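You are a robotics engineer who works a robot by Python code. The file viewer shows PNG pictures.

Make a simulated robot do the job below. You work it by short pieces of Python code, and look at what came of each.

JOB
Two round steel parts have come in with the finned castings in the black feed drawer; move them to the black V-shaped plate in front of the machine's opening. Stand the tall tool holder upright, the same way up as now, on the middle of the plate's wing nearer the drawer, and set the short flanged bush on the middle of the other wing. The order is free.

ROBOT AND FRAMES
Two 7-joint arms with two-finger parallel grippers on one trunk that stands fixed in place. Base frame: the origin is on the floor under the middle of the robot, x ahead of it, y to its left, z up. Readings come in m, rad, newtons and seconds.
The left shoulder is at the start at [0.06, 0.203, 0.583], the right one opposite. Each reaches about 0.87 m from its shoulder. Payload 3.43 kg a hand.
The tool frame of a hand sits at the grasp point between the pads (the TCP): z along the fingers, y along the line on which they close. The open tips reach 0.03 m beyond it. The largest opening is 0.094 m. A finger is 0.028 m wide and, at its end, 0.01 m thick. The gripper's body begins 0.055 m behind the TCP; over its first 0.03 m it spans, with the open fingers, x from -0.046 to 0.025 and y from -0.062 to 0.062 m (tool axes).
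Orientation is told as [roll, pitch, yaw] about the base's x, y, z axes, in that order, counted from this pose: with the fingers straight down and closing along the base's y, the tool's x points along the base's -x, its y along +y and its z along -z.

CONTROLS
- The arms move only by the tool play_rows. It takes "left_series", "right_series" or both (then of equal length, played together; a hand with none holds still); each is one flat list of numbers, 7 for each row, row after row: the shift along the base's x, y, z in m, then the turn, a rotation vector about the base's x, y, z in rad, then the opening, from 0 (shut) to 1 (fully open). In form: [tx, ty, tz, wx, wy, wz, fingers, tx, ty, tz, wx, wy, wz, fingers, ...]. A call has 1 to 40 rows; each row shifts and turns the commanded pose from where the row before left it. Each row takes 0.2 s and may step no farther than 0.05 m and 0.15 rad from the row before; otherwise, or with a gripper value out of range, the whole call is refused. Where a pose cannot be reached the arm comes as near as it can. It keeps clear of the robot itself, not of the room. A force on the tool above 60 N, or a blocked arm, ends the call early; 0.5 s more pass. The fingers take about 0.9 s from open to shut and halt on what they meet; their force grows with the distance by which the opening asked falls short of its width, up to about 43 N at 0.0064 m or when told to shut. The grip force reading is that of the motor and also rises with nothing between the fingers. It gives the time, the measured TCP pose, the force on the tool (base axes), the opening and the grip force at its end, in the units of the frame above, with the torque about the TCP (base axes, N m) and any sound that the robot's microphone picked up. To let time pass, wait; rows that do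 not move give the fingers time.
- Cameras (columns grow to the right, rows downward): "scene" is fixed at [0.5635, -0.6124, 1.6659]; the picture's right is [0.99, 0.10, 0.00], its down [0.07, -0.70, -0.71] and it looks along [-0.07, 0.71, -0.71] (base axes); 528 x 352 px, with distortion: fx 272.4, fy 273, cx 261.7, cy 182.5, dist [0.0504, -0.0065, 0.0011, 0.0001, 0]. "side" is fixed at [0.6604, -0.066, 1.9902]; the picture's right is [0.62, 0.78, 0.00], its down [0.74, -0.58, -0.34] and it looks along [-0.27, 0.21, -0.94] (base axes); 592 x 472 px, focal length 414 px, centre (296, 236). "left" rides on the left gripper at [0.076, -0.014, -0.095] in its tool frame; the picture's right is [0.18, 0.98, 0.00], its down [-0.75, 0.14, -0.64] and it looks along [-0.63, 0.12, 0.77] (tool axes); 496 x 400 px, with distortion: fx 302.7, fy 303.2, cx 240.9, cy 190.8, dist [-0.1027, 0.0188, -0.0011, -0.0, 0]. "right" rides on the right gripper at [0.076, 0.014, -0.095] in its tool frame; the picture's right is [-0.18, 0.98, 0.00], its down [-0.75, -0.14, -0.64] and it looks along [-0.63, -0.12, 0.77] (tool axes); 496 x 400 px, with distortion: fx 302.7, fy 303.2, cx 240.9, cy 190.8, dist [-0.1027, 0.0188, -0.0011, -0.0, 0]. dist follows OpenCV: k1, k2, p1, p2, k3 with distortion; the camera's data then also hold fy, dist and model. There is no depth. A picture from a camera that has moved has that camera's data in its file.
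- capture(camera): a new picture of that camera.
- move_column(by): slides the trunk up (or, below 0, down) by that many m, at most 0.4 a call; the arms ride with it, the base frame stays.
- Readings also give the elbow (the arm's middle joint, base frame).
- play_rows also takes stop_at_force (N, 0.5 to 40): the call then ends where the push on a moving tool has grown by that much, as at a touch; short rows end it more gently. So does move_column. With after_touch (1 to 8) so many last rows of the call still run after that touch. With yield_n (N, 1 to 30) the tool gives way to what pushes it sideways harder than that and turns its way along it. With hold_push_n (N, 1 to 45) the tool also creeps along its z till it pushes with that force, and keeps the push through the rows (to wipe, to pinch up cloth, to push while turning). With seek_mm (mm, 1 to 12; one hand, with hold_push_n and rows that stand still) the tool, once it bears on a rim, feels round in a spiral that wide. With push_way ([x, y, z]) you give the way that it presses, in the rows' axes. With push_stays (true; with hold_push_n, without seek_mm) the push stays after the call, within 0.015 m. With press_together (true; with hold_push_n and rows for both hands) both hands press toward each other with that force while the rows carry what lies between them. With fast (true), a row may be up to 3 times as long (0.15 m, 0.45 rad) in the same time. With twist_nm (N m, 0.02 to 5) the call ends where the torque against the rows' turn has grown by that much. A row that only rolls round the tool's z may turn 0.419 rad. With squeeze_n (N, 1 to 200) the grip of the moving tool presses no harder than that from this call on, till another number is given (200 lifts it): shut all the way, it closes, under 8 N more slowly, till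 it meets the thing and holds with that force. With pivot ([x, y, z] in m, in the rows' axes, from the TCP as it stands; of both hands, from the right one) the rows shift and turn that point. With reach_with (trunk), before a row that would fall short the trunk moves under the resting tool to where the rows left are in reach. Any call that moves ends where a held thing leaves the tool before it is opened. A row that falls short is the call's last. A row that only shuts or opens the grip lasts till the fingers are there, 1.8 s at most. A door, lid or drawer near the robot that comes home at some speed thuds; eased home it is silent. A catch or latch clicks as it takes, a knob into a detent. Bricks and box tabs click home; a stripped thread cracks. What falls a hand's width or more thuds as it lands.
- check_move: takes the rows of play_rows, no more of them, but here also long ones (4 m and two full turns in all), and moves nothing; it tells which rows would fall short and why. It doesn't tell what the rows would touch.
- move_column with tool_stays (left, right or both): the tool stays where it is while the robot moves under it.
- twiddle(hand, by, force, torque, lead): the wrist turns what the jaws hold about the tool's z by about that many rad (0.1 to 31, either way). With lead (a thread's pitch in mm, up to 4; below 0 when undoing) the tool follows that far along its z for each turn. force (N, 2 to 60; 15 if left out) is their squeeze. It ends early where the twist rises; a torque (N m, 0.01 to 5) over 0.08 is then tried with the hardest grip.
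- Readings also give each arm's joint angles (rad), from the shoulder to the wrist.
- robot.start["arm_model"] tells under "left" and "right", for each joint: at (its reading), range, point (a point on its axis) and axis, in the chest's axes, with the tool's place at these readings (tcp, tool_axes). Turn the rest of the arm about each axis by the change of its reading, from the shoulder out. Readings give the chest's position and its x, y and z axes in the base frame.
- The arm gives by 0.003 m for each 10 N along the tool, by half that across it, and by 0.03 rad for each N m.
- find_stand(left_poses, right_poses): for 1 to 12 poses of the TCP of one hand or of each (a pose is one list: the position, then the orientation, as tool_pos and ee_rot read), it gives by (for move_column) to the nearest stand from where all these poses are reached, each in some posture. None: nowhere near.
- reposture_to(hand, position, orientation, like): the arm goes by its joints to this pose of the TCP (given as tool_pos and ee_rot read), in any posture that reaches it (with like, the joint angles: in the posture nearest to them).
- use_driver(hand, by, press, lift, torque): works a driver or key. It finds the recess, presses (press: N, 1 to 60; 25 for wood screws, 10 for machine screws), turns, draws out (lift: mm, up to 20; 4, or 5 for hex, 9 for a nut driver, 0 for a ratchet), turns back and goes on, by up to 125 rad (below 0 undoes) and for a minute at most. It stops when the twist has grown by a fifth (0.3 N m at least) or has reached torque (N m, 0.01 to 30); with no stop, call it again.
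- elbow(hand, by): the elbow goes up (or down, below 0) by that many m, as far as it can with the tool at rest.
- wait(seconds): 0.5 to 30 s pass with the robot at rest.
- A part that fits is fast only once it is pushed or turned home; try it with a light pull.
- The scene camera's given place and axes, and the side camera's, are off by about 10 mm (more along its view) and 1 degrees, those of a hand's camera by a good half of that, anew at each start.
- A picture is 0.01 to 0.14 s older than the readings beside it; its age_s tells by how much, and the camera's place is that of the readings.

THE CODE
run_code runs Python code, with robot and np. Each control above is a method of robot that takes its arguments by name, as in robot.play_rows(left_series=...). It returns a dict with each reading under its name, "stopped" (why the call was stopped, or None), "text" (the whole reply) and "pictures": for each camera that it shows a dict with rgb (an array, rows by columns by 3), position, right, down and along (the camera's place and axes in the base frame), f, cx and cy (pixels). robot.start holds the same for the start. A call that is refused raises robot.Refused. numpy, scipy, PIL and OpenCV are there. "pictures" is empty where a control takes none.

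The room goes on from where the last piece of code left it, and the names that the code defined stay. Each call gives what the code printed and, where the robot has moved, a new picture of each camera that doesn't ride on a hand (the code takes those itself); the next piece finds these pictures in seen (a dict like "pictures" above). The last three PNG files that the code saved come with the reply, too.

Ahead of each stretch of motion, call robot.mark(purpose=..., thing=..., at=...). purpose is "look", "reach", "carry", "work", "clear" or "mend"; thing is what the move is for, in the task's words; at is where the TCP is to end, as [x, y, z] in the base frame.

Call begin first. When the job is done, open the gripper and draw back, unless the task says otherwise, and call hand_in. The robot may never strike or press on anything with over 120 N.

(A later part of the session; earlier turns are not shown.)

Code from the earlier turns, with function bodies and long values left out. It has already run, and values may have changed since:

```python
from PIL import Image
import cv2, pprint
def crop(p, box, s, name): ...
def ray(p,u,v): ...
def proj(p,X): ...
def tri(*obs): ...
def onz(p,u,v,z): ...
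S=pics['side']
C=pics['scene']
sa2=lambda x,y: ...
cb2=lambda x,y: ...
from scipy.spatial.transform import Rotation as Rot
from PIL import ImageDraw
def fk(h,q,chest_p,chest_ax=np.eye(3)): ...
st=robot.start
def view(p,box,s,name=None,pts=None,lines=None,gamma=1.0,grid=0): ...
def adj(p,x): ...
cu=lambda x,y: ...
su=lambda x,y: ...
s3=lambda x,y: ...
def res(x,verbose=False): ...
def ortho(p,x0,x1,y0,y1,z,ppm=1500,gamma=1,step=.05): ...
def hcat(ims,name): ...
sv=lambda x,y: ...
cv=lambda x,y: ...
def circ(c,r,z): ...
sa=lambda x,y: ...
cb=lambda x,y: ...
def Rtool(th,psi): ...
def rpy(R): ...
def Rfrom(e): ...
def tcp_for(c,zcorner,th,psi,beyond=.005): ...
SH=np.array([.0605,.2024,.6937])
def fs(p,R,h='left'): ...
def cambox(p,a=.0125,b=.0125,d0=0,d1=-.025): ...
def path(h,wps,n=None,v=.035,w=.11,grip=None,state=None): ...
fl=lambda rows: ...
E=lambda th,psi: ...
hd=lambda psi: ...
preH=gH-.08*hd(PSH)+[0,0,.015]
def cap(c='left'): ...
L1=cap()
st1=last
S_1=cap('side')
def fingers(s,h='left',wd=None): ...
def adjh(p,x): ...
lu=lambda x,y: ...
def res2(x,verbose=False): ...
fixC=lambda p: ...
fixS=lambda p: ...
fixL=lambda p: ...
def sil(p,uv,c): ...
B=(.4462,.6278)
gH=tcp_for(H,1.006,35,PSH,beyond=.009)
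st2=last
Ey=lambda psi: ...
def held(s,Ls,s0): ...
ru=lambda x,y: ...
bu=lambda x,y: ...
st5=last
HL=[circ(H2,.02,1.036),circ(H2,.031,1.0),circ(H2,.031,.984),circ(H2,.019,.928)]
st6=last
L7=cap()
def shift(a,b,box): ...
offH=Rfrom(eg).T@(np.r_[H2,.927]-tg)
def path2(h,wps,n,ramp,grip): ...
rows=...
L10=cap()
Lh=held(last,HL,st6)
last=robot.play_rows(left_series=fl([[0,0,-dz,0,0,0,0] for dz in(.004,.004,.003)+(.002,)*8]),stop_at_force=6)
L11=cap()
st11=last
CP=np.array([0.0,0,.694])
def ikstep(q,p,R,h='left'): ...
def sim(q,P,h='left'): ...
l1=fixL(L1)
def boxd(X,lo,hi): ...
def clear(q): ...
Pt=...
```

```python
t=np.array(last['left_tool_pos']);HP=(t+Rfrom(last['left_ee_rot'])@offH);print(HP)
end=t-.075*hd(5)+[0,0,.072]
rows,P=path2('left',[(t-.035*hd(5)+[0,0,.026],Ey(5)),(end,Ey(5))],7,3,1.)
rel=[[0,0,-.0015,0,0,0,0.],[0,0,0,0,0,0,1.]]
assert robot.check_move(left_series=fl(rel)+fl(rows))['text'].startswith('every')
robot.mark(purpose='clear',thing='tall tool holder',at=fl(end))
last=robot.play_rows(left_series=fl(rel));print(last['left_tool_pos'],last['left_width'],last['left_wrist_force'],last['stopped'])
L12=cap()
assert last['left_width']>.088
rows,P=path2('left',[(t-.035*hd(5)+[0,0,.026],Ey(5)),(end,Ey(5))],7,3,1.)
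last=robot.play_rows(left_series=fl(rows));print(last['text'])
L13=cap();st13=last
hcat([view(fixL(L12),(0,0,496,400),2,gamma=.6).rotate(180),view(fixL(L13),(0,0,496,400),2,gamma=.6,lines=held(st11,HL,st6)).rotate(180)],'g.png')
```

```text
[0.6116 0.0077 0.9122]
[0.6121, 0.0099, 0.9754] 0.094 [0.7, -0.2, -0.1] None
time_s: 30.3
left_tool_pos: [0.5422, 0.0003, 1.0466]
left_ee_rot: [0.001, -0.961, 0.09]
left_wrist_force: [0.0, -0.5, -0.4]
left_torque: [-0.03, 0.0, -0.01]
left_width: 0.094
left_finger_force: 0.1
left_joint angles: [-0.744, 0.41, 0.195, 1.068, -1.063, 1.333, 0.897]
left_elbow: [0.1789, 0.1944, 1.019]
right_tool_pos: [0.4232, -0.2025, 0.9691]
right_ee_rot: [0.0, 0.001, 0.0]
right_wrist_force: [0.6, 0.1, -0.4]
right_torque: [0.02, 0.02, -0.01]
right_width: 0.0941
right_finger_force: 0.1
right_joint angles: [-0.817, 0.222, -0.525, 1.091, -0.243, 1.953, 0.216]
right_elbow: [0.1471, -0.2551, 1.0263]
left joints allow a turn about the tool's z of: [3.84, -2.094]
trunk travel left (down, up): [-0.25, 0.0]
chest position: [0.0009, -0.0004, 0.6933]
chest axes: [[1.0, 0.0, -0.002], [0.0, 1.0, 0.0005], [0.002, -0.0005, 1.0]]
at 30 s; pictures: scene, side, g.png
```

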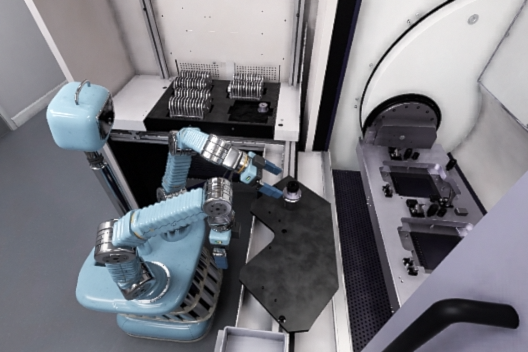

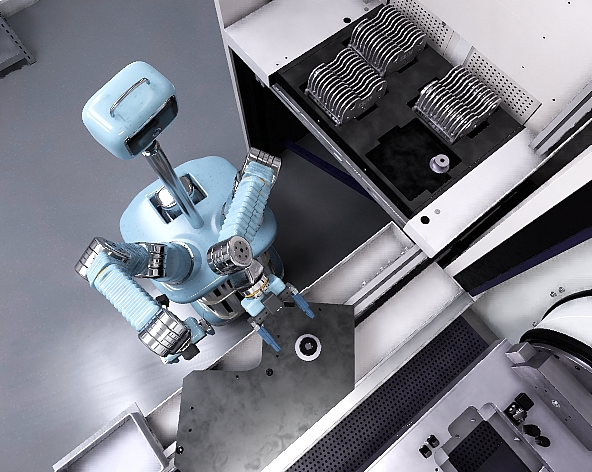

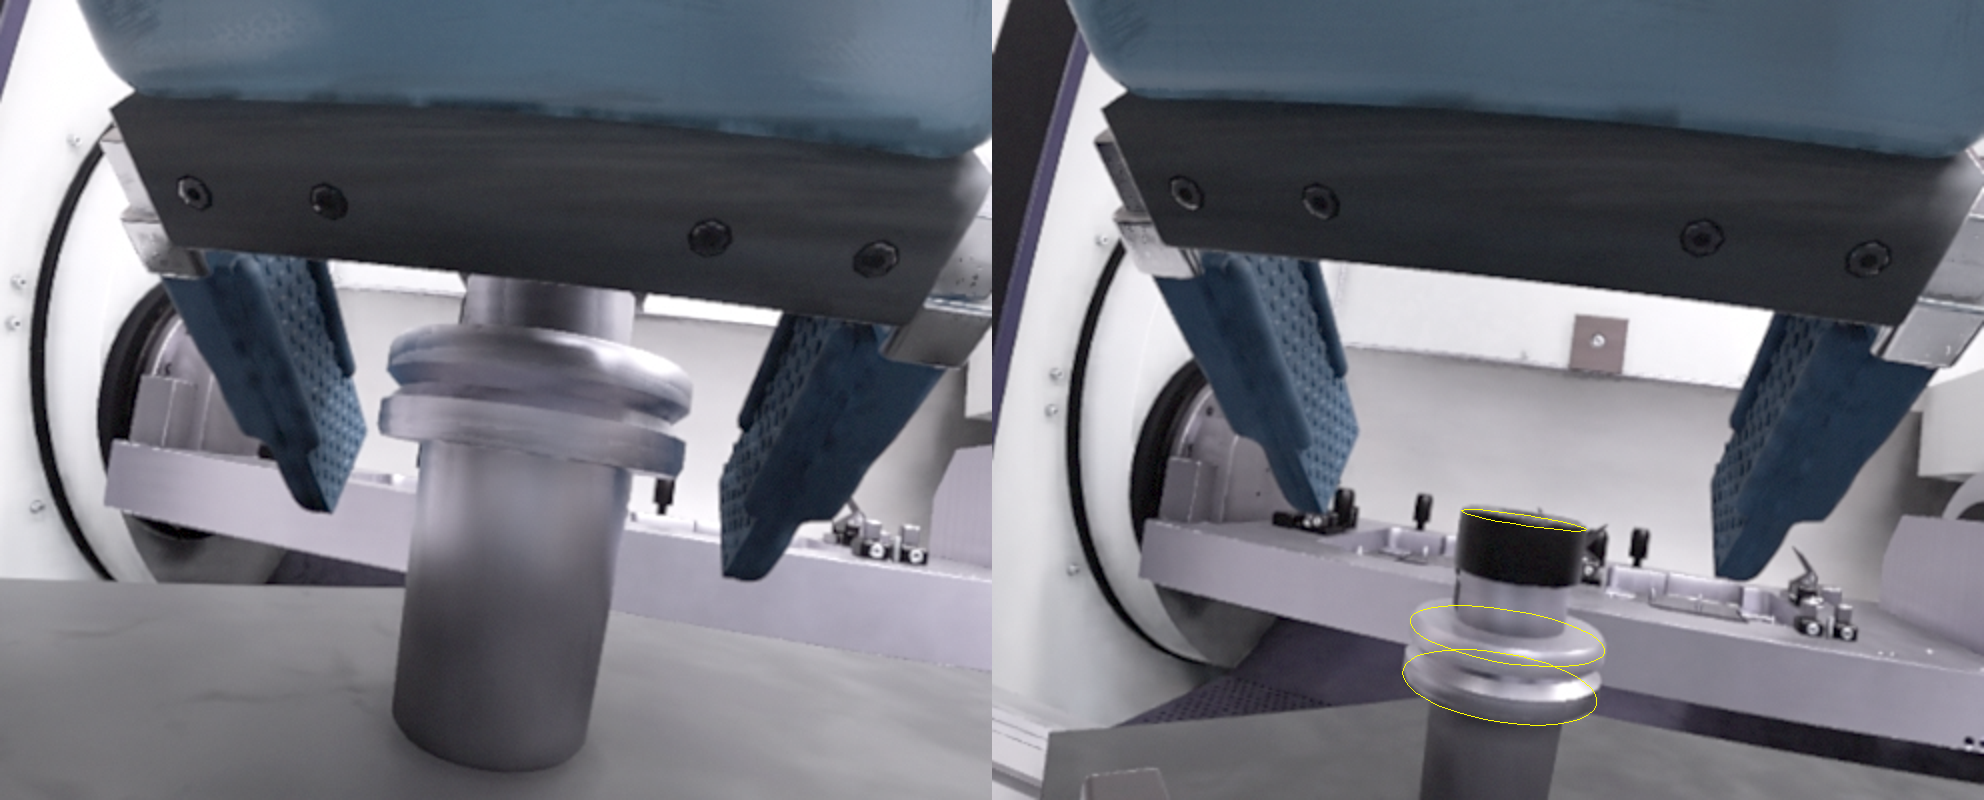

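```python
THB=34;PSB=28
gB=tcp_for(B,.9355,THB,PSB,.008);preB=gB-.035*hd(PSB)+[0,0,.055];print(gB,preB)
def swivel(q,d,p,R):
    q=np.array(q,float);n=int(abs(d)/.02)+1
    for _ in range(n):
        t,T,Pj,A=fk('left',q,CP);J=np.vstack([np.cross(A,t-Pj).T,A.T]);v=np.linalg.svd(J)[2][-1]
        ax=(Pj[5]-Pj[1]);ax/=np.linalg.norm(ax);w=(A[:3].T@v[:3])@ax
        q=ikstep(q+v/w*d/n,p,R)
    return q
def clear(q):
    t,T,Pj,A=fk('left',q,CP);a=(Pj[4]-Pj[5])/np.linalg.norm(Pj[4]-Pj[5])
    X=Pj[5]+np.linspace(0,.26,30)[:,None]*a
    return Pj[3],round(float(boxd(X,(.02,.48,.9),(.183,.66,1.025)).min()),3)
rows,Pt=path2('left',[((.53,.12,1.055),E(34.5,9)),((.46,.42,1.05),E(THB,24)),(preB,E(THB,PSB))],20,3,1.)
Q=sim(last['left_joint angles'],Pt);print('rows, pre',Q[-1],clear(Q[-1]))
Pd=np.array([np.r_[preB+(gB-preB)*s,E(THB,PSB)] for s in np.linspace(0,1,8)])
for d in (0,.2,.4,.5,.6,.7,.8):
    q=swivel(Q[-1],d,preB,Rtool(THB,PSB));qg=sim(q,Pd)[-1];print(d,q,clear(q),clear(qg))
q1=swivel(Q[-1],.6,preB,Rtool(THB,PSB));q0=np.array(last['left_joint angles'])
for s in np.linspace(0,1,16):
    t,T,Pj,A=fk('left',q0+(q1-q0)*s,CP);print(t,np.degrees(rpy(T)).round(0),t+T@[.014,-.052,.03],t+T@[.095,-.014,-.105])
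for tgt in ((.615,-.248),(.613,-.243)):
    for dz in (0,.012):
        p=tcp_for(tgt,.9122+.0085+dz,THB,-39,.008);print(tgt,dz,np.linalg.norm(p-Rtool(THB,-39)[:,2]*.205-SH))
```

```text
[0.4382 0.6236 0.9639] [0.4073 0.6071 1.0189]
rows, pre [-0.35   -0.2167 -0.7204  1.2366 -0.412   0.9207 -0.0968] (array([0.0224, 0.3561, 1.0022]), 0.067)
0 [-0.35   -0.2167 -0.7204  1.2366 -0.412   0.9207 -0.0968] (array([0.0224, 0.3561, 1.0022]), 0.067) (array([0.0418, 0.3553, 1.0043]), 0.038)
0.2 [ 0.1531 -0.1574 -0.3881  1.2365 -0.1668  0.8872 -0.24  ] (array([0.036 , 0.3307, 1.0149]), 0.08) (array([0.0551, 0.336 , 1.0135]), 0.045)
0.4 [ 0.8984 -0.1454  0.1847  1.2365  0.0895  0.8826 -0.3938] (array([0.0547, 0.3066, 1.0243]), 0.088) (array([0.0672, 0.3215, 1.0191]), 0.051)
0.5 [ 1.2511 -0.1633  0.4487  1.2364  0.2201  0.8921 -0.4718] (array([0.066 , 0.2952, 1.0276]), 0.091) (array([0.074 , 0.3144, 1.0214]), 0.055)
0.6 [ 1.5281 -0.1932  0.6362  1.2364  0.349   0.9094 -0.5472] (array([0.0784, 0.2845, 1.0299]), 0.093) (array([0.0819, 0.3069, 1.0234]), 0.058)
0.7 [ 1.7369 -0.2299  0.7556  1.2364  0.4735  0.9341 -0.6179] (array([0.0917, 0.2748, 1.0311]), 0.096) (array([0.0919, 0.2982, 1.0252]), 0.062)
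0.8 [ 1.8983 -0.2703  0.8277  1.2364  0.5923  0.9649 -0.6825] (array([0.1056, 0.2662, 1.0312]), 0.098) (array([0.105 , 0.2879, 1.0264]), 0.068)
[0.538  0.001  1.0502] [ -0. -55.   5.] [ 0.5593 -0.0493  1.0217] [ 0.3994 -0.0257  1.0319]
[0.5617 0.0556 1.0346] [ -1. -51.   7.] [0.5815 0.0049 1.0056] [0.4225 0.0268 1.0274]
[0.5776 0.1102 1.0208] [ -3. -47.   9.] [0.5963 0.059  0.9921] [0.4386 0.0798 1.0228]
[0.5864 0.1641 1.0092] [ -5. -44.  11.] [0.6045 0.1122 0.9813] [0.4481 0.1323 1.0181]
[0.5889 0.2165 0.9997] [ -7. -43.  13.] [0.6069 0.1639 0.9731] [0.4513 0.1832 1.0136]
[0.5858 0.2669 0.9927] [ -9. -41.  16.] [0.6043 0.2138 0.9675] [0.4489 0.2319 1.0094]
[0.5778 0.3148 0.988 ] [-11. -41.  18.] [0.5974 0.2614 0.9641] [0.4416 0.2775 1.0056]
[0.5658 0.3598 0.9856] [-13. -41.  20.] [0.5868 0.3064 0.9629] [0.4303 0.3197 1.0024]
[0.5504 0.4016 0.9853] [-14. -42.  23.] [0.5733 0.3487 0.9634] [0.4157 0.3581 0.9998]
[0.5325 0.4402 0.9868] [-14. -43.  25.] [0.5575 0.3881 0.9655] [0.3989 0.3925 0.998 ]
[0.5126 0.4754 0.9901] [-14. -45.  27.] [0.5401 0.4245 0.9687] [0.3806 0.4229 0.9969]
[0.4917 0.5073 0.9947] [-14. -47.  28.] [0.5216 0.458  0.9728] [0.3616 0.4497 0.9965]
[0.4702 0.5361 1.0002] [-12. -49.  29.] [0.5026 0.4889 0.9774] [0.3426 0.4732 0.9966]
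[0.4487 0.5621 1.0064] [ -9. -52.  30.] [0.4837 0.5175 0.9822] [0.3241 0.4939 0.9972]
[0.4276 0.5856 1.0127] [ -5. -54.  29.] [0.465  0.5441 0.9866] [0.3066 0.5122 0.998 ]
[0.4073 0.6071 1.0189] [  0. -56.  28.] [0.4468 0.5692 0.9905] [0.2901 0.529  0.9988]
(0.615, -0.248) 0 0.6508021554608034
(0.615, -0.248) 0.012 0.6576989053908949
(0.613, -0.243) 0 0.6469415118569678
(0.613, -0.243) 0.012 0.6538789829652982
at 30 s; pictures: none, as the robot has not moved
```

```python
def orthox(p,x,y0,y1,z0,z1,ppm=3500,gamma=.6,step=.02):
    ys=np.arange(y0,y1,1/ppm);zs=np.arange(z1,z0,-1/ppm);Y,Z=np.meshgrid(ys,zs)
    uv=proj(p,np.stack([np.full(Y.size,x),Y.ravel(),Z.ravel()],1)).reshape(*Y.shape,2).astype(np.float32)
    im=Image.fromarray(cv2.remap((255*(p['rgb']/255.)**gamma).astype(np.uint8),uv[...,0],uv[...,1],cv2.INTER_CUBIC));d=ImageDraw.Draw(im)
    for y in np.arange(y0,y1,step):
        d.text(((y-y0)*ppm,2),'%.2f'%y,fill=(255,0,0))
        for z in np.arange(z0,z1,step):
            u,v=(y-y0)*ppm,(z1-z)*ppm;d.line([u-3,v,u+3,v],fill=(255,255,0));d.line([u,v-3,u,v+3],fill=(255,255,0));d.text((2,v),'%.2f'%z,fill=(255,0,0))
    return im
def boxl(lo,hi):
    c=[[lo[0],lo[1]],[hi[0],lo[1]],[hi[0],hi[1]],[lo[0],hi[1]],[lo[0],lo[1]]]
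    return [[p+[z] for p in c] for z in(lo[2],hi[2])]+[[p+[lo[2]],p+[hi[2]]] for p in c[:4]]
Lb=boxl((.025,.48,.951),(.183,.66,1.021))
hcat([orthox(fixS(S),.18,.44,.70,.92,1.08),view(fixC(C),(160,75,220,125),14,lines=Lb,gamma=.7)],'a1.png')
view(fixS(S),(295,40,400,135),10,'a2.png',lines=Lb,gamma=.7)
def forel(s,h,r=.035):
    t,T,Pj,A=fk(h,s[h+'_joint angles'],s['chest position'],s['chest axes']);a=(Pj[4]-Pj[5])/np.linalg.norm(Pj[4]-Pj[5]);u=A[5];v=np.cross(a,u)
    return [[Pj[5]+a*d+r*(np.cos(k)*u+np.sin(k)*v) for k in np.linspace(0,2*np.pi,25)] for d in(.05,.1,.15,.2)]
hcat([view(fixC(C),(165,110,265,180),8,lines=forel(st,'left')),view(fixS(S_1),(235,60,385,145),6,lines=forel(st1,'left'))],'a3.png')
```

```text
at 30 s; pictures: a1.png, a2.png, a3.png
```

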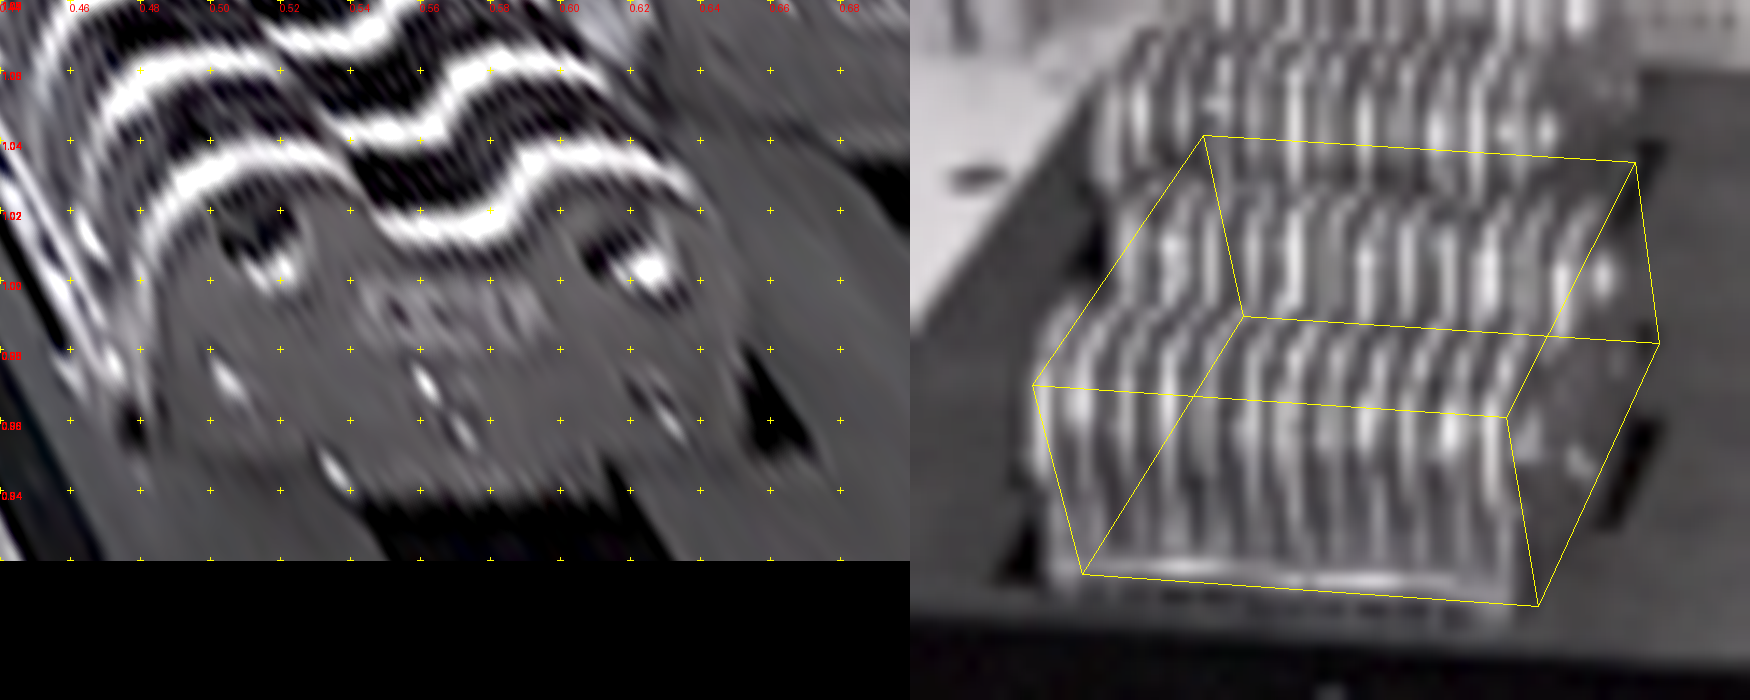

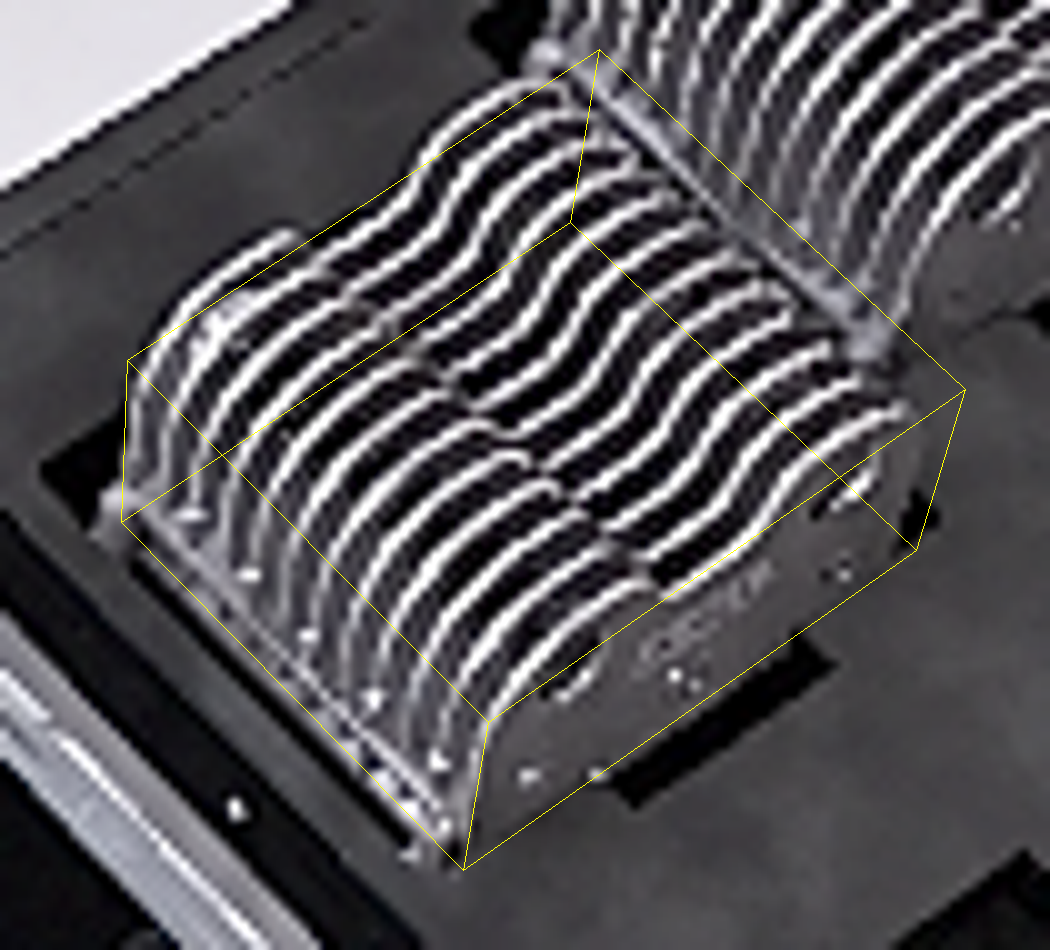

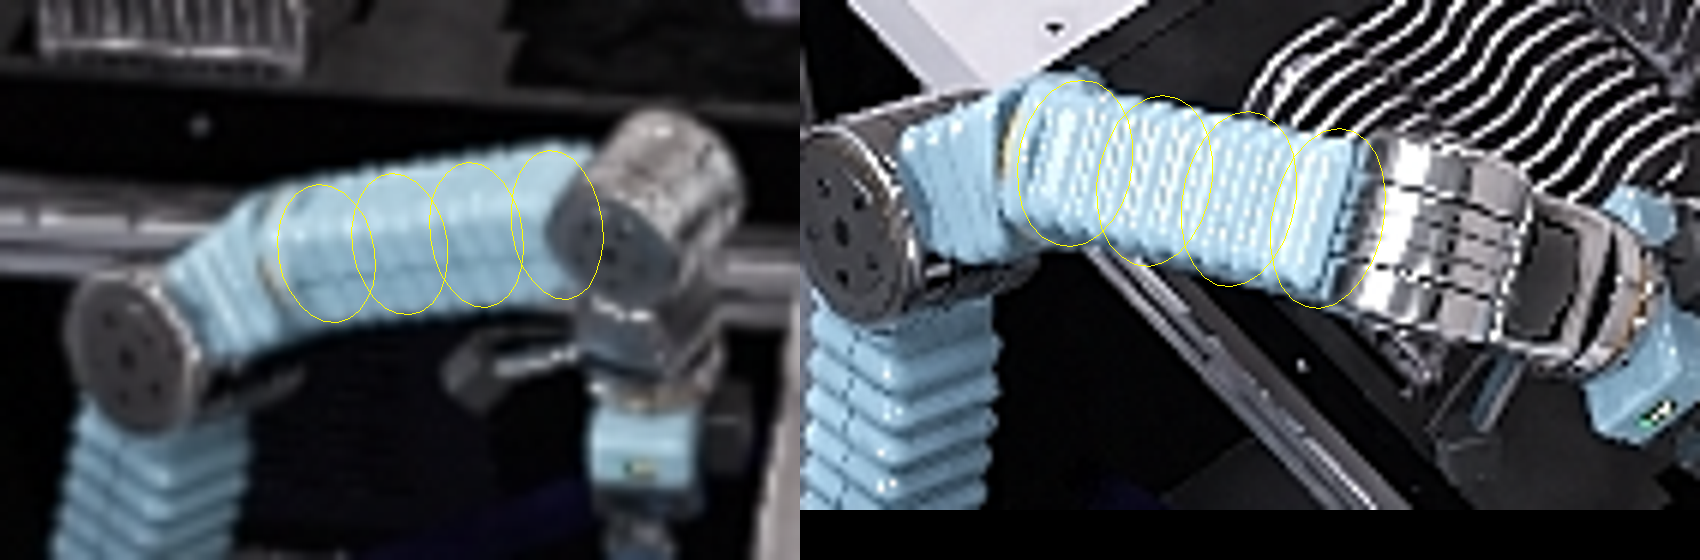

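```python
THB=36;PSB=30
gB=tcp_for(B,.9355,THB,PSB,.007);preB=gB-.022*hd(PSB)+[0,0,.045];print(gB,preB)
n=22
g=np.r_[np.ones(5),np.linspace(1,.57,9)[1:],np.full(n-13,.57)]
rows,Pt=path2('left',[((.53,.12,1.053),E(35,9)),((.46,.45,1.042),E(THB,26)),(preB,E(THB,PSB))],n,4,g)
Q=sim(last['left_joint angles'],Pt);print(clear(Q[-1]))
print(np.array([p[:3]+Rfrom(p[3:])@[.095,-.014,-.1] for p in Pt])[::2])
chk=robot.check_move(left_series=fl(rows))['text'];print(chk);assert chk.startswith('every') and clear(Q[-1])[1]>.06
robot.mark(purpose='reach',thing='short flanged bush',at=fl(gB))
last=robot.play_rows(left_series=fl(rows));print(last['text'])
L14=cap();st14=last;S_14=fixS(cap('side'))
BL=[circ(B,.0195,.957),circ(B,.0275,.933),circ(B,.0275,.927)]
PK=[[[.297,.6735,.9505],[.481,.6745,.9505],[.481,.612,.9505],[.5,.612,.9505],[.5,.534,.9505]]]
hcat([view(fixL(L14),(0,0,496,400),2,gamma=.6,lines=BL+PK+fingers(last)).rotate(180),view(S_14,(370,105,470,195),9,gamma=.6,lines=BL[:1]+fingers(last))],'h.png')
Pd=np.array([np.r_[preB+(gB-preB)*s,E(THB,PSB)] for s in np.linspace(0,1,8)])
print(clear(last['left_joint angles']),clear(sim(last['left_joint angles'],Pd)[-1]))
```

```text
[0.4384 0.6233 0.9645] [0.4193 0.6123 1.0095]
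(array([0.044 , 0.3471, 1.0083]), 0.071)
[[ 0.4076 -0.026   1.026 ]
 [ 0.4065 -0.0097  1.0273]
 [ 0.4024  0.0387  1.0309]
 [ 0.3953  0.1021  1.0326]
 [ 0.3859  0.1631  1.0322]
 [ 0.3749  0.2225  1.0311]
 [ 0.3629  0.2819  1.0291]
 [ 0.3504  0.3426  1.0261]
 [ 0.3373  0.4056  1.0209]
 [ 0.3232  0.4686  1.0081]
 [ 0.3118  0.5159  0.9956]
 [ 0.3079  0.5318  0.9914]]
every row is in reach
time_s: 35.8
left_tool_pos: [0.4186, 0.6122, 1.0118]
left_ee_rot: [-0.003, -0.942, 0.525]
left_wrist_force: [0.2, 0.1, 0.0]
left_torque: [0.0, 0.02, 0.01]
left_width: 0.0543
left_finger_force: 0.0
left_joint angles: [-0.234, -0.148, -0.684, 1.196, -0.326, 0.932, -0.117]
left_elbow: [0.0416, 0.347, 1.0098]
right_tool_pos: [0.4239, -0.2004, 0.9688]
right_ee_rot: [-0.002, 0.001, 0.0]
right_wrist_force: [-0.2, 0.7, 0.5]
right_torque: [-0.02, 0.01, -0.01]
right_width: 0.0941
right_finger_force: 0.0
right_joint angles: [-0.815, 0.223, -0.525, 1.089, -0.241, 1.953, 0.215]
right_elbow: [0.1471, -0.2551, 1.0263]
left joints allow a turn about the tool's z of: [3.142, -3.142]
trunk travel left (down, up): [-0.25, 0.0]
chest position: [0.001, 0.0002, 0.693]
chest axes: [[1.0, 0.0, -0.0015], [0.0, 1.0, -0.0009], [0.0015, 0.0009, 1.0]]
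(array([0.0417, 0.3466, 1.0084]), 0.073) (array([0.0534, 0.3462, 1.009 ]), 0.046)
at 36 s; pictures: scene, side, h.png
```

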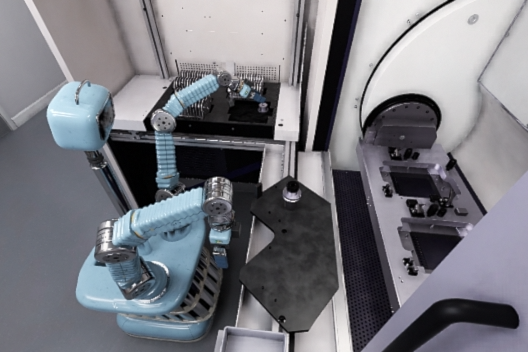

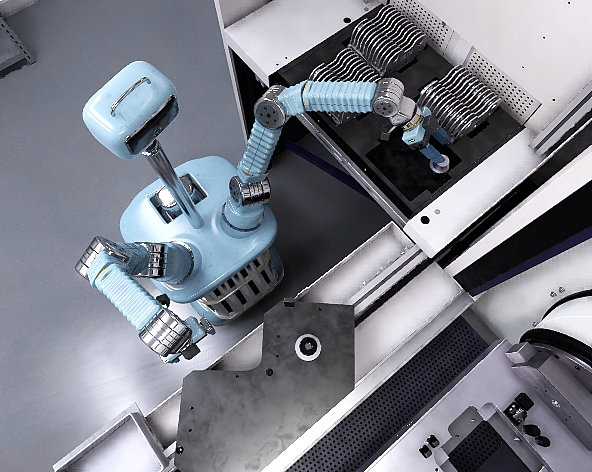

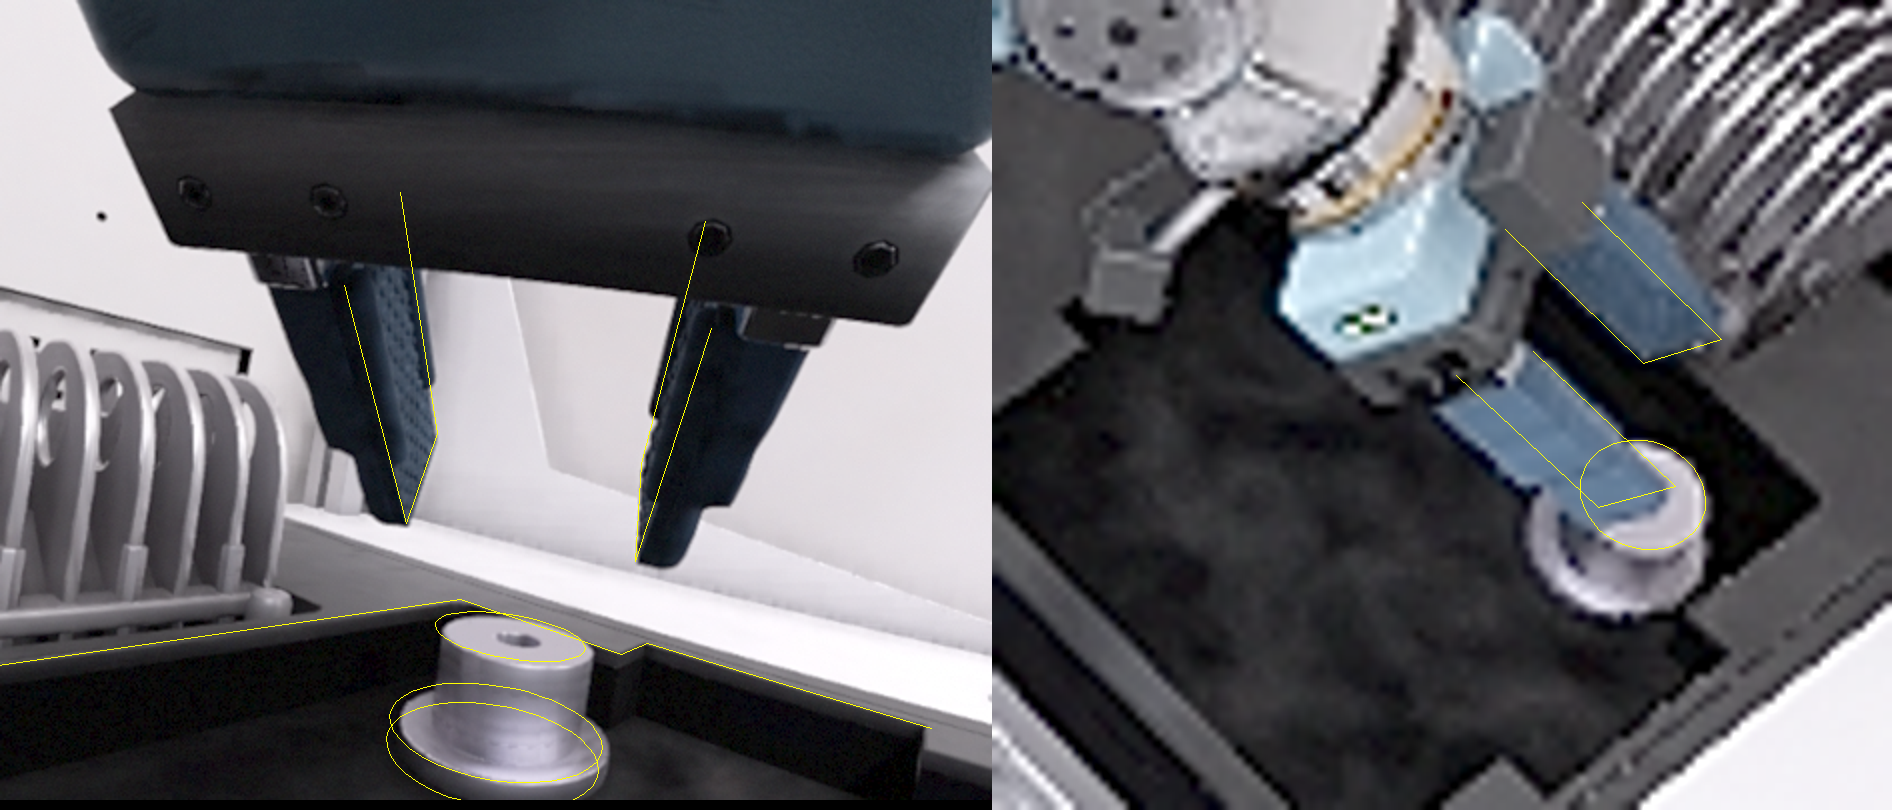

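```python
B=(.4468,.6267)
gB=tcp_for(B,.9348,THB,PSB,.007)
robot.mark(purpose='reach',thing='short flanged bush',at=fl(gB))
rows,Pt=path2('left',[(gB-.005*hd(PSB)+[0,0,.018],E(THB,PSB)),(gB,E(THB,PSB))],8,2,.57)
last=robot.play_rows(left_series=fl(rows),stop_at_force=5);print(last['text']);print(gB,clear(last['left_joint angles']))
L15=cap();st15=last;S_15=fixS(cap('side'))
BL=[circ(B,.0195,.956),circ(B,.0275,.932),circ(B,.0275,.927)]
hcat([view(fixL(L15),(100,20,380,280),4,gamma=.5,lines=BL+fingers(last)).rotate(180),view(S_15,(300,50,470,195),5,gamma=.6)],'i.png')
```

```text
time_s: 38.7
left_tool_pos: [0.4388, 0.6225, 0.9625]
left_ee_rot: [-0.003, -0.942, 0.525]
left_wrist_force: [-0.1, -0.8, -0.1]
left_torque: [0.0, 0.0, -0.04]
left_width: 0.0543
left_finger_force: 0.0
left_joint angles: [-0.216, -0.122, -0.749, 1.328, -0.264, 0.768, -0.148]
left_elbow: [0.0523, 0.3475, 1.0048]
right_tool_pos: [0.4238, -0.2004, 0.9688]
right_ee_rot: [-0.002, 0.001, 0.0]
right_wrist_force: [-0.2, 1.0, 0.1]
right_torque: [-0.01, 0.01, -0.02]
right_width: 0.0941
right_finger_force: 0.2
right_joint angles: [-0.815, 0.222, -0.525, 1.089, -0.241, 1.953, 0.215]
right_elbow: [0.1471, -0.2551, 1.0263]
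left joints allow a turn about the tool's z of: [3.316, -3.142]
trunk travel left (down, up): [-0.25, 0.0]
chest position: [0.001, 0.0002, 0.693]
chest axes: [[1.0, 0.0, -0.0015], [0.0, 1.0, -0.0009], [0.0015, 0.0009, 1.0]]
[0.439  0.6222 0.9638] (array([0.0488, 0.3465, 1.0088]), 0.046)
at 39 s; pictures: scene, side, i.png
```

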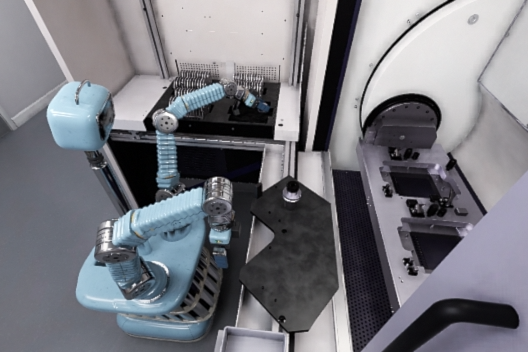

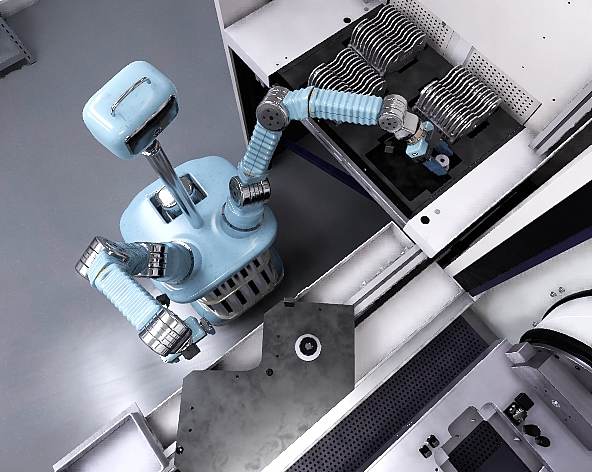

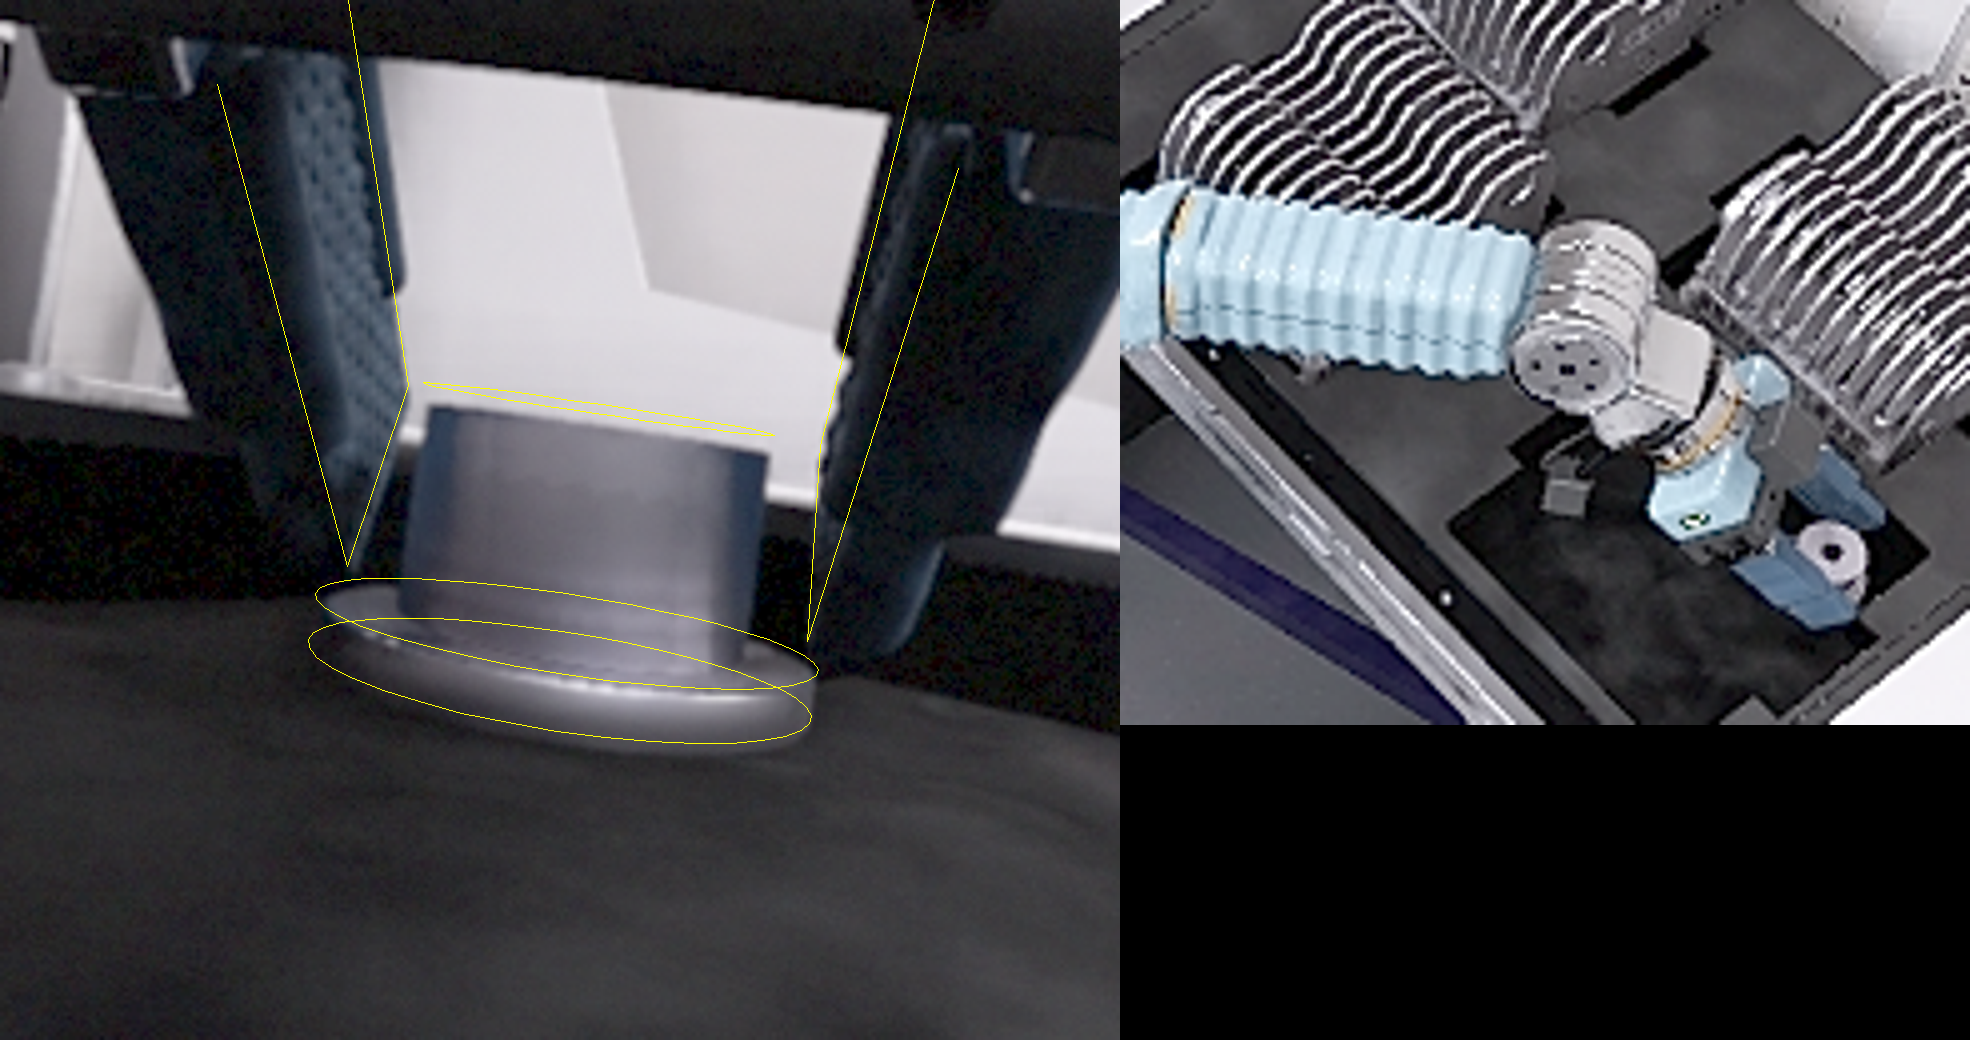

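```python
last=robot.play_rows(left_series=[0,0,0,0,0,0,0.]);print(last['left_width'],last['left_finger_force'],last['left_tool_pos'],last['left_ee_rot'],last.get('left_mean force'),last['stopped'])
L16=cap();st16=last
assert .03<last['left_width']<.048
tg=np.array(st16['left_tool_pos']);eg=np.array(st16['left_ee_rot'])
offB=Rfrom(eg).T@(np.r_[B,.927]-tg)
TB=np.array([.613,-.243,.9122]);pB=TB-Rfrom(Ey(-39))@offB;print(pB,np.linalg.norm(pB-Rfrom(Ey(-39))[:,2]*.205-SH))
robot.mark(purpose='carry',thing='short flanged bush',at=fl(pB))
last=robot.play_rows(left_series=fl([[-dz*.15,-dz*.1,dz,0,0,0,0] for dz in(.003,.007,.006,0,0)]));print(last['text'])
L17=cap();st17=last;print(shift(L16,L17,(195,90,275,185)))
hcat([view(fixL(L16),(120,40,360,260),4,gamma=.5).rotate(180),view(fixL(L17),(120,40,360,260),4,gamma=.5).rotate(180)],'j.png')
```

```text
0.0389 42.9 [0.4389, 0.6226, 0.9626] [0.003, -0.941, 0.521] [0.17, 0.18, 0.39] None
[ 0.6063 -0.2371  0.9478] 0.6533376974178506
time_s: 40.8
left_tool_pos: [0.4377, 0.6215, 0.9785]
left_ee_rot: [0.006, -0.941, 0.52]
left_wrist_force: [0.2, -0.1, -3.1]
left_mean force: [0.4, -0.05, -3.23]
left_torque: [-0.01, 0.02, 0.01]
left_width: 0.0389
left_finger_force: 42.6
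left_joint angles: [-0.218, -0.112, -0.738, 1.267, -0.262, 0.822, -0.152]
left_elbow: [0.0502, 0.3471, 1.0097]
right_tool_pos: [0.4239, -0.2002, 0.9688]
right_ee_rot: [-0.002, 0.001, 0.0]
right_wrist_force: [-0.2, -0.1, 0.7]
right_mean force: [0.0, -0.04, -0.2]
right_torque: [-0.03, -0.03, -0.02]
right_width: 0.0941
right_finger_force: 0.1
right_joint angles: [-0.815, 0.222, -0.525, 1.089, -0.243, 1.953, 0.215]
right_elbow: [0.1471, -0.2551, 1.0263]
left joints allow a turn about the tool's z of: [3.142, -3.142]
trunk travel left (down, up): [-0.25, 0.0]
chest position: [0.0011, 0.0004, 0.693]
chest axes: [[1.0, 0.0, -0.0018], [0.0, 1.0, -0.0012], [0.0018, 0.0012, 1.0]]
(0.995, array([-0.2485, -0.1142], dtype=float32))
at 41 s; pictures: scene, side, j.png
```

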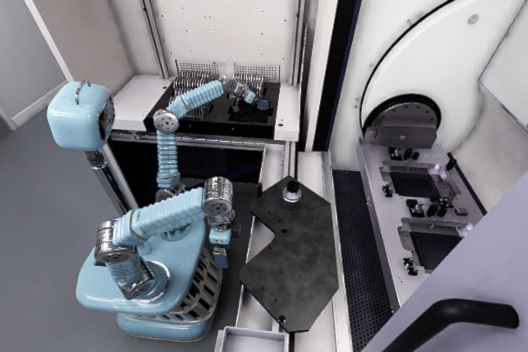

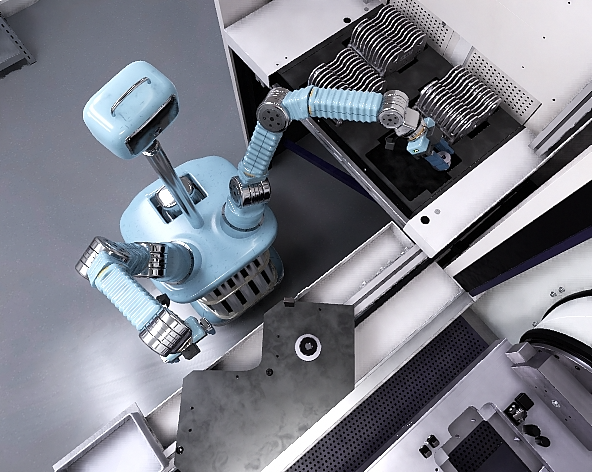

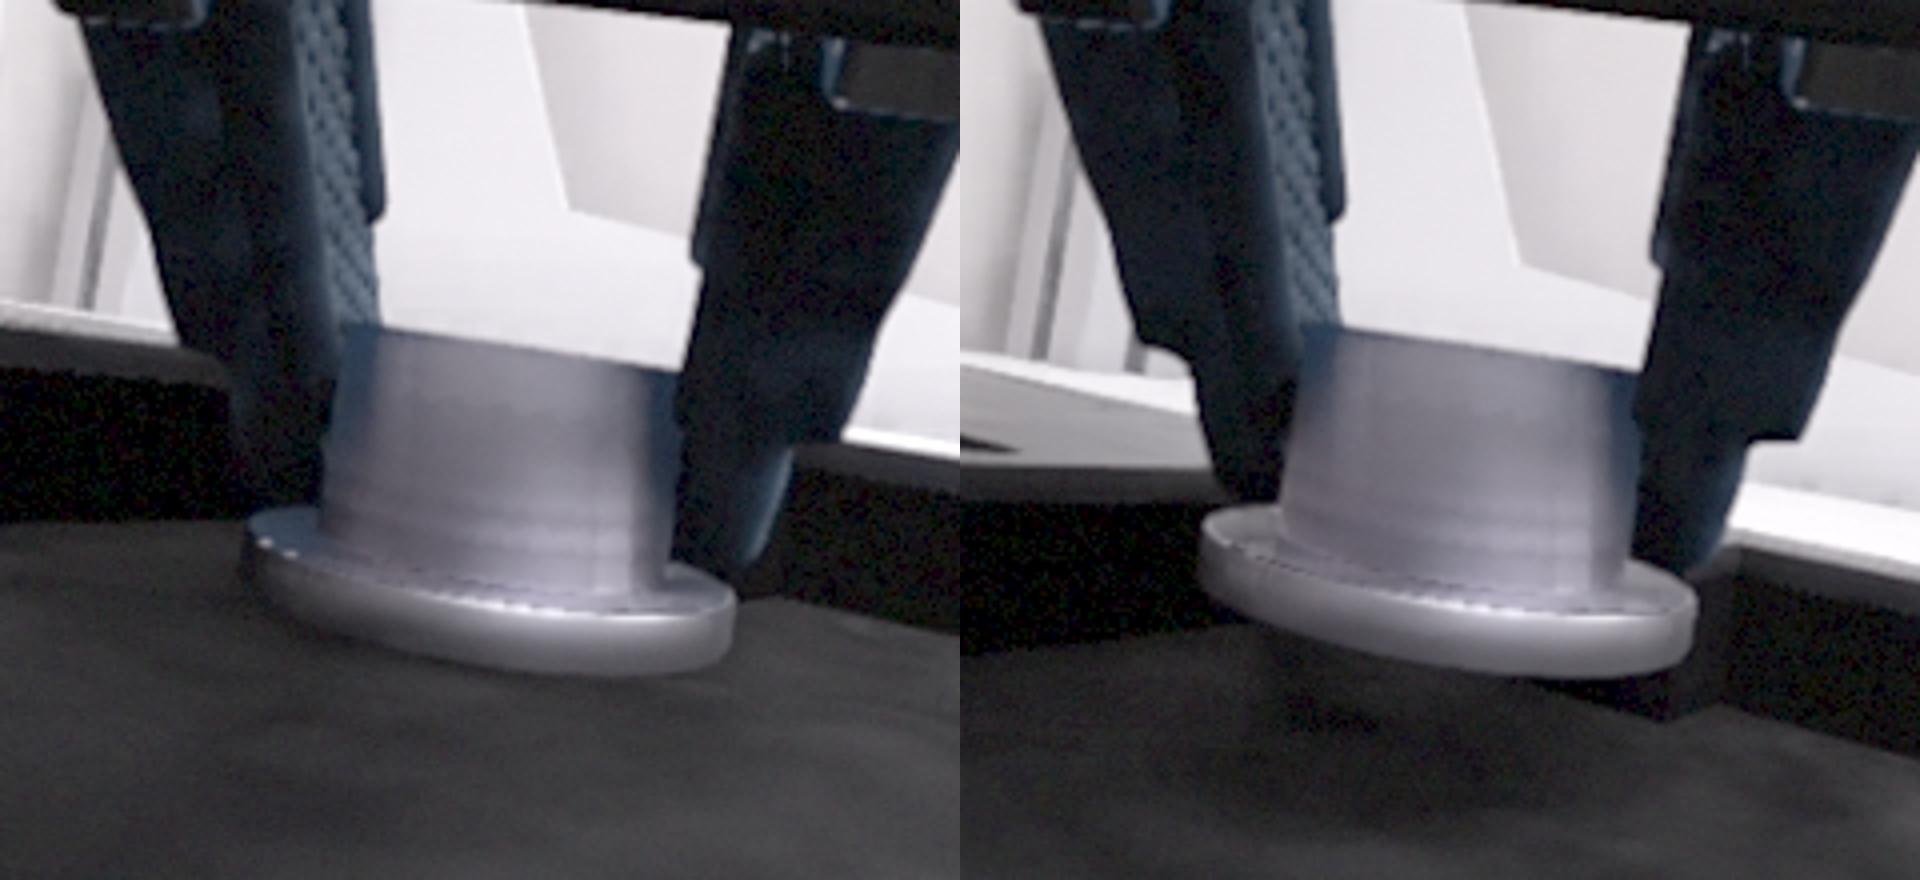

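```python
n=40
wp=[((.433,.612,1.018),Ey(30)),((.44,.53,1.04),Ey(26)),((.485,.22,1.05),Ey(2)),((.508,.02,1.048),Ey(-19)),((.552,-.13,1.008),Ey(-33)),(pB+[0,0,.009],Ey(-39))]
rows,Pt=path2('left',wp,n,6,0.)
rr,Pr=path2('right',[((.35,-.32,.969),np.array([0,0,-.35]))],16,5,1.)
rr=np.vstack([np.tile([0,0,0,0,0,0,1.],(8,1)),rr,np.tile([0,0,0,0,0,0,1.],(n-24,1))])
Q=sim(last['left_joint angles'],Pt)
hp=np.array([[x,y,z] for x in(-.025,.025) for y in np.linspace(-.068,.068,9) for z in(-.055,-.08,-.11)]+[[x,y,z] for x in(-.014,.014) for y in(-.035,.035) for z in(0,.03)]+[[.09,-.014,-.09],[.105,-.03,-.11],[.105,0,-.11]])
for p,q in list(zip(Pt,Q))[::2]:
    R=Rfrom(p[3:]);b=p[:3]+R@offB;X=np.vstack([p[:3]+hp@R.T,circ(b,.028,b[2])])
    print(p[:3],'holder %.3f block %.3f drawer %.3f wrist %.3f'%(boxd(X,(.58,-.024,.9),(.644,.04,1.022)).min(),boxd(X,(.477,.027,.9),(.507,.057,.981)).min(),boxd(X,(0,.43,.9),(.6,.47,.953)).min(),np.linalg.norm(p[:3]-R[:,2]*.205-SH)),q.round(2))
print(robot.check_move(left_series=fl(rows),right_series=fl(rr))['text'])
```

```text
[0.4377 0.6215 0.9785] holder 0.510 block 0.465 drawer 0.050 wrist 0.576 [-0.22 -0.1  -0.75  1.27 -0.25  0.81 -0.16]
[0.4364 0.621  0.9876] holder 0.511 block 0.466 drawer 0.052 wrist 0.582 [-0.22 -0.09 -0.75  1.23 -0.24  0.84 -0.16]
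[0.4332 0.6144 1.014 ] holder 0.507 block 0.464 drawer 0.059 wrist 0.596 [-0.23 -0.08 -0.73  1.14 -0.25  0.93 -0.15]
[0.4357 0.5746 1.0336] holder 0.474 block 0.431 drawer 0.061 wrist 0.592 [-0.27 -0.13 -0.59  1.16 -0.42  0.99 -0.01]
[0.441  0.5204 1.0406] holder 0.427 block 0.385 drawer 0.058 wrist 0.577 [-0.3  -0.19 -0.43  1.26 -0.58  1.03  0.13]
[0.4478 0.4658 1.0439] holder 0.378 block 0.337 drawer 0.055 wrist 0.563 [-0.32 -0.22 -0.3   1.34 -0.66  1.06  0.23]
[0.4558 0.4114 1.0464] holder 0.331 block 0.288 drawer 0.058 wrist 0.553 [-0.35 -0.22 -0.2   1.4  -0.71  1.08  0.31]
[0.4644 0.3571 1.0482] holder 0.286 block 0.240 drawer 0.074 wrist 0.546 [-0.38 -0.21 -0.12  1.44 -0.73  1.1   0.38]
[0.4731 0.3027 1.0493] holder 0.242 block 0.194 drawer 0.113 wrist 0.543 [-0.42 -0.18 -0.05  1.45 -0.74  1.1   0.43]
[0.4812 0.2483 1.0499] holder 0.188 block 0.152 drawer 0.161 wrist 0.542 [-0.46 -0.13  0.01  1.46 -0.74  1.11  0.47]
[0.4881 0.1937 1.05  ] holder 0.134 block 0.109 drawer 0.200 wrist 0.544 [-0.51 -0.07  0.06  1.44 -0.74  1.1   0.49]
[0.4936 0.1389 1.0497] holder 0.086 block 0.060 drawer 0.243 wrist 0.549 [-0.55 -0.01  0.1   1.42 -0.72  1.09  0.49]
[0.4992 0.0841 1.0491] holder 0.055 block 0.032 drawer 0.288 wrist 0.557 [-0.58  0.07  0.14  1.38 -0.7   1.07  0.48]
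[0.5064 0.0296 1.0482] holder 0.037 block 0.032 drawer 0.335 wrist 0.569 [-0.62  0.16  0.18  1.31 -0.67  1.05  0.45]
[ 0.5174 -0.024   1.0425] holder 0.024 block 0.040 drawer 0.375 wrist 0.582 [-0.64  0.27  0.21  1.23 -0.66  1.03  0.42]
[ 0.5323 -0.0749  1.0279] holder 0.032 block 0.061 drawer 0.414 wrist 0.594 [-0.66  0.38  0.23  1.15 -0.64  0.99  0.38]
[ 0.5497 -0.124   1.0101] holder 0.045 block 0.077 drawer 0.453 wrist 0.608 [-0.67  0.51  0.25  1.05 -0.63  0.97  0.34]
[ 0.57   -0.1715  0.9912] holder 0.058 block 0.101 drawer 0.493 wrist 0.626 [-0.69  0.66  0.27  0.9  -0.63  0.96  0.29]
[ 0.5895 -0.2087  0.9728] holder 0.074 block 0.131 drawer 0.526 wrist 0.644 [-0.71  0.81  0.29  0.72 -0.63  0.98  0.23]
[ 0.602  -0.2301  0.9609] holder 0.090 block 0.152 drawer 0.545 wrist 0.655 [-0.73  0.93  0.3   0.55 -0.62  1.02  0.17]
[ 0.6063 -0.2371  0.9568] holder 0.096 block 0.160 drawer 0.551 wrist 0.659 [-0.75  0.98  0.3   0.47 -0.62  1.04  0.15]
every row is in reach
at 41 s; pictures: scene, side
```

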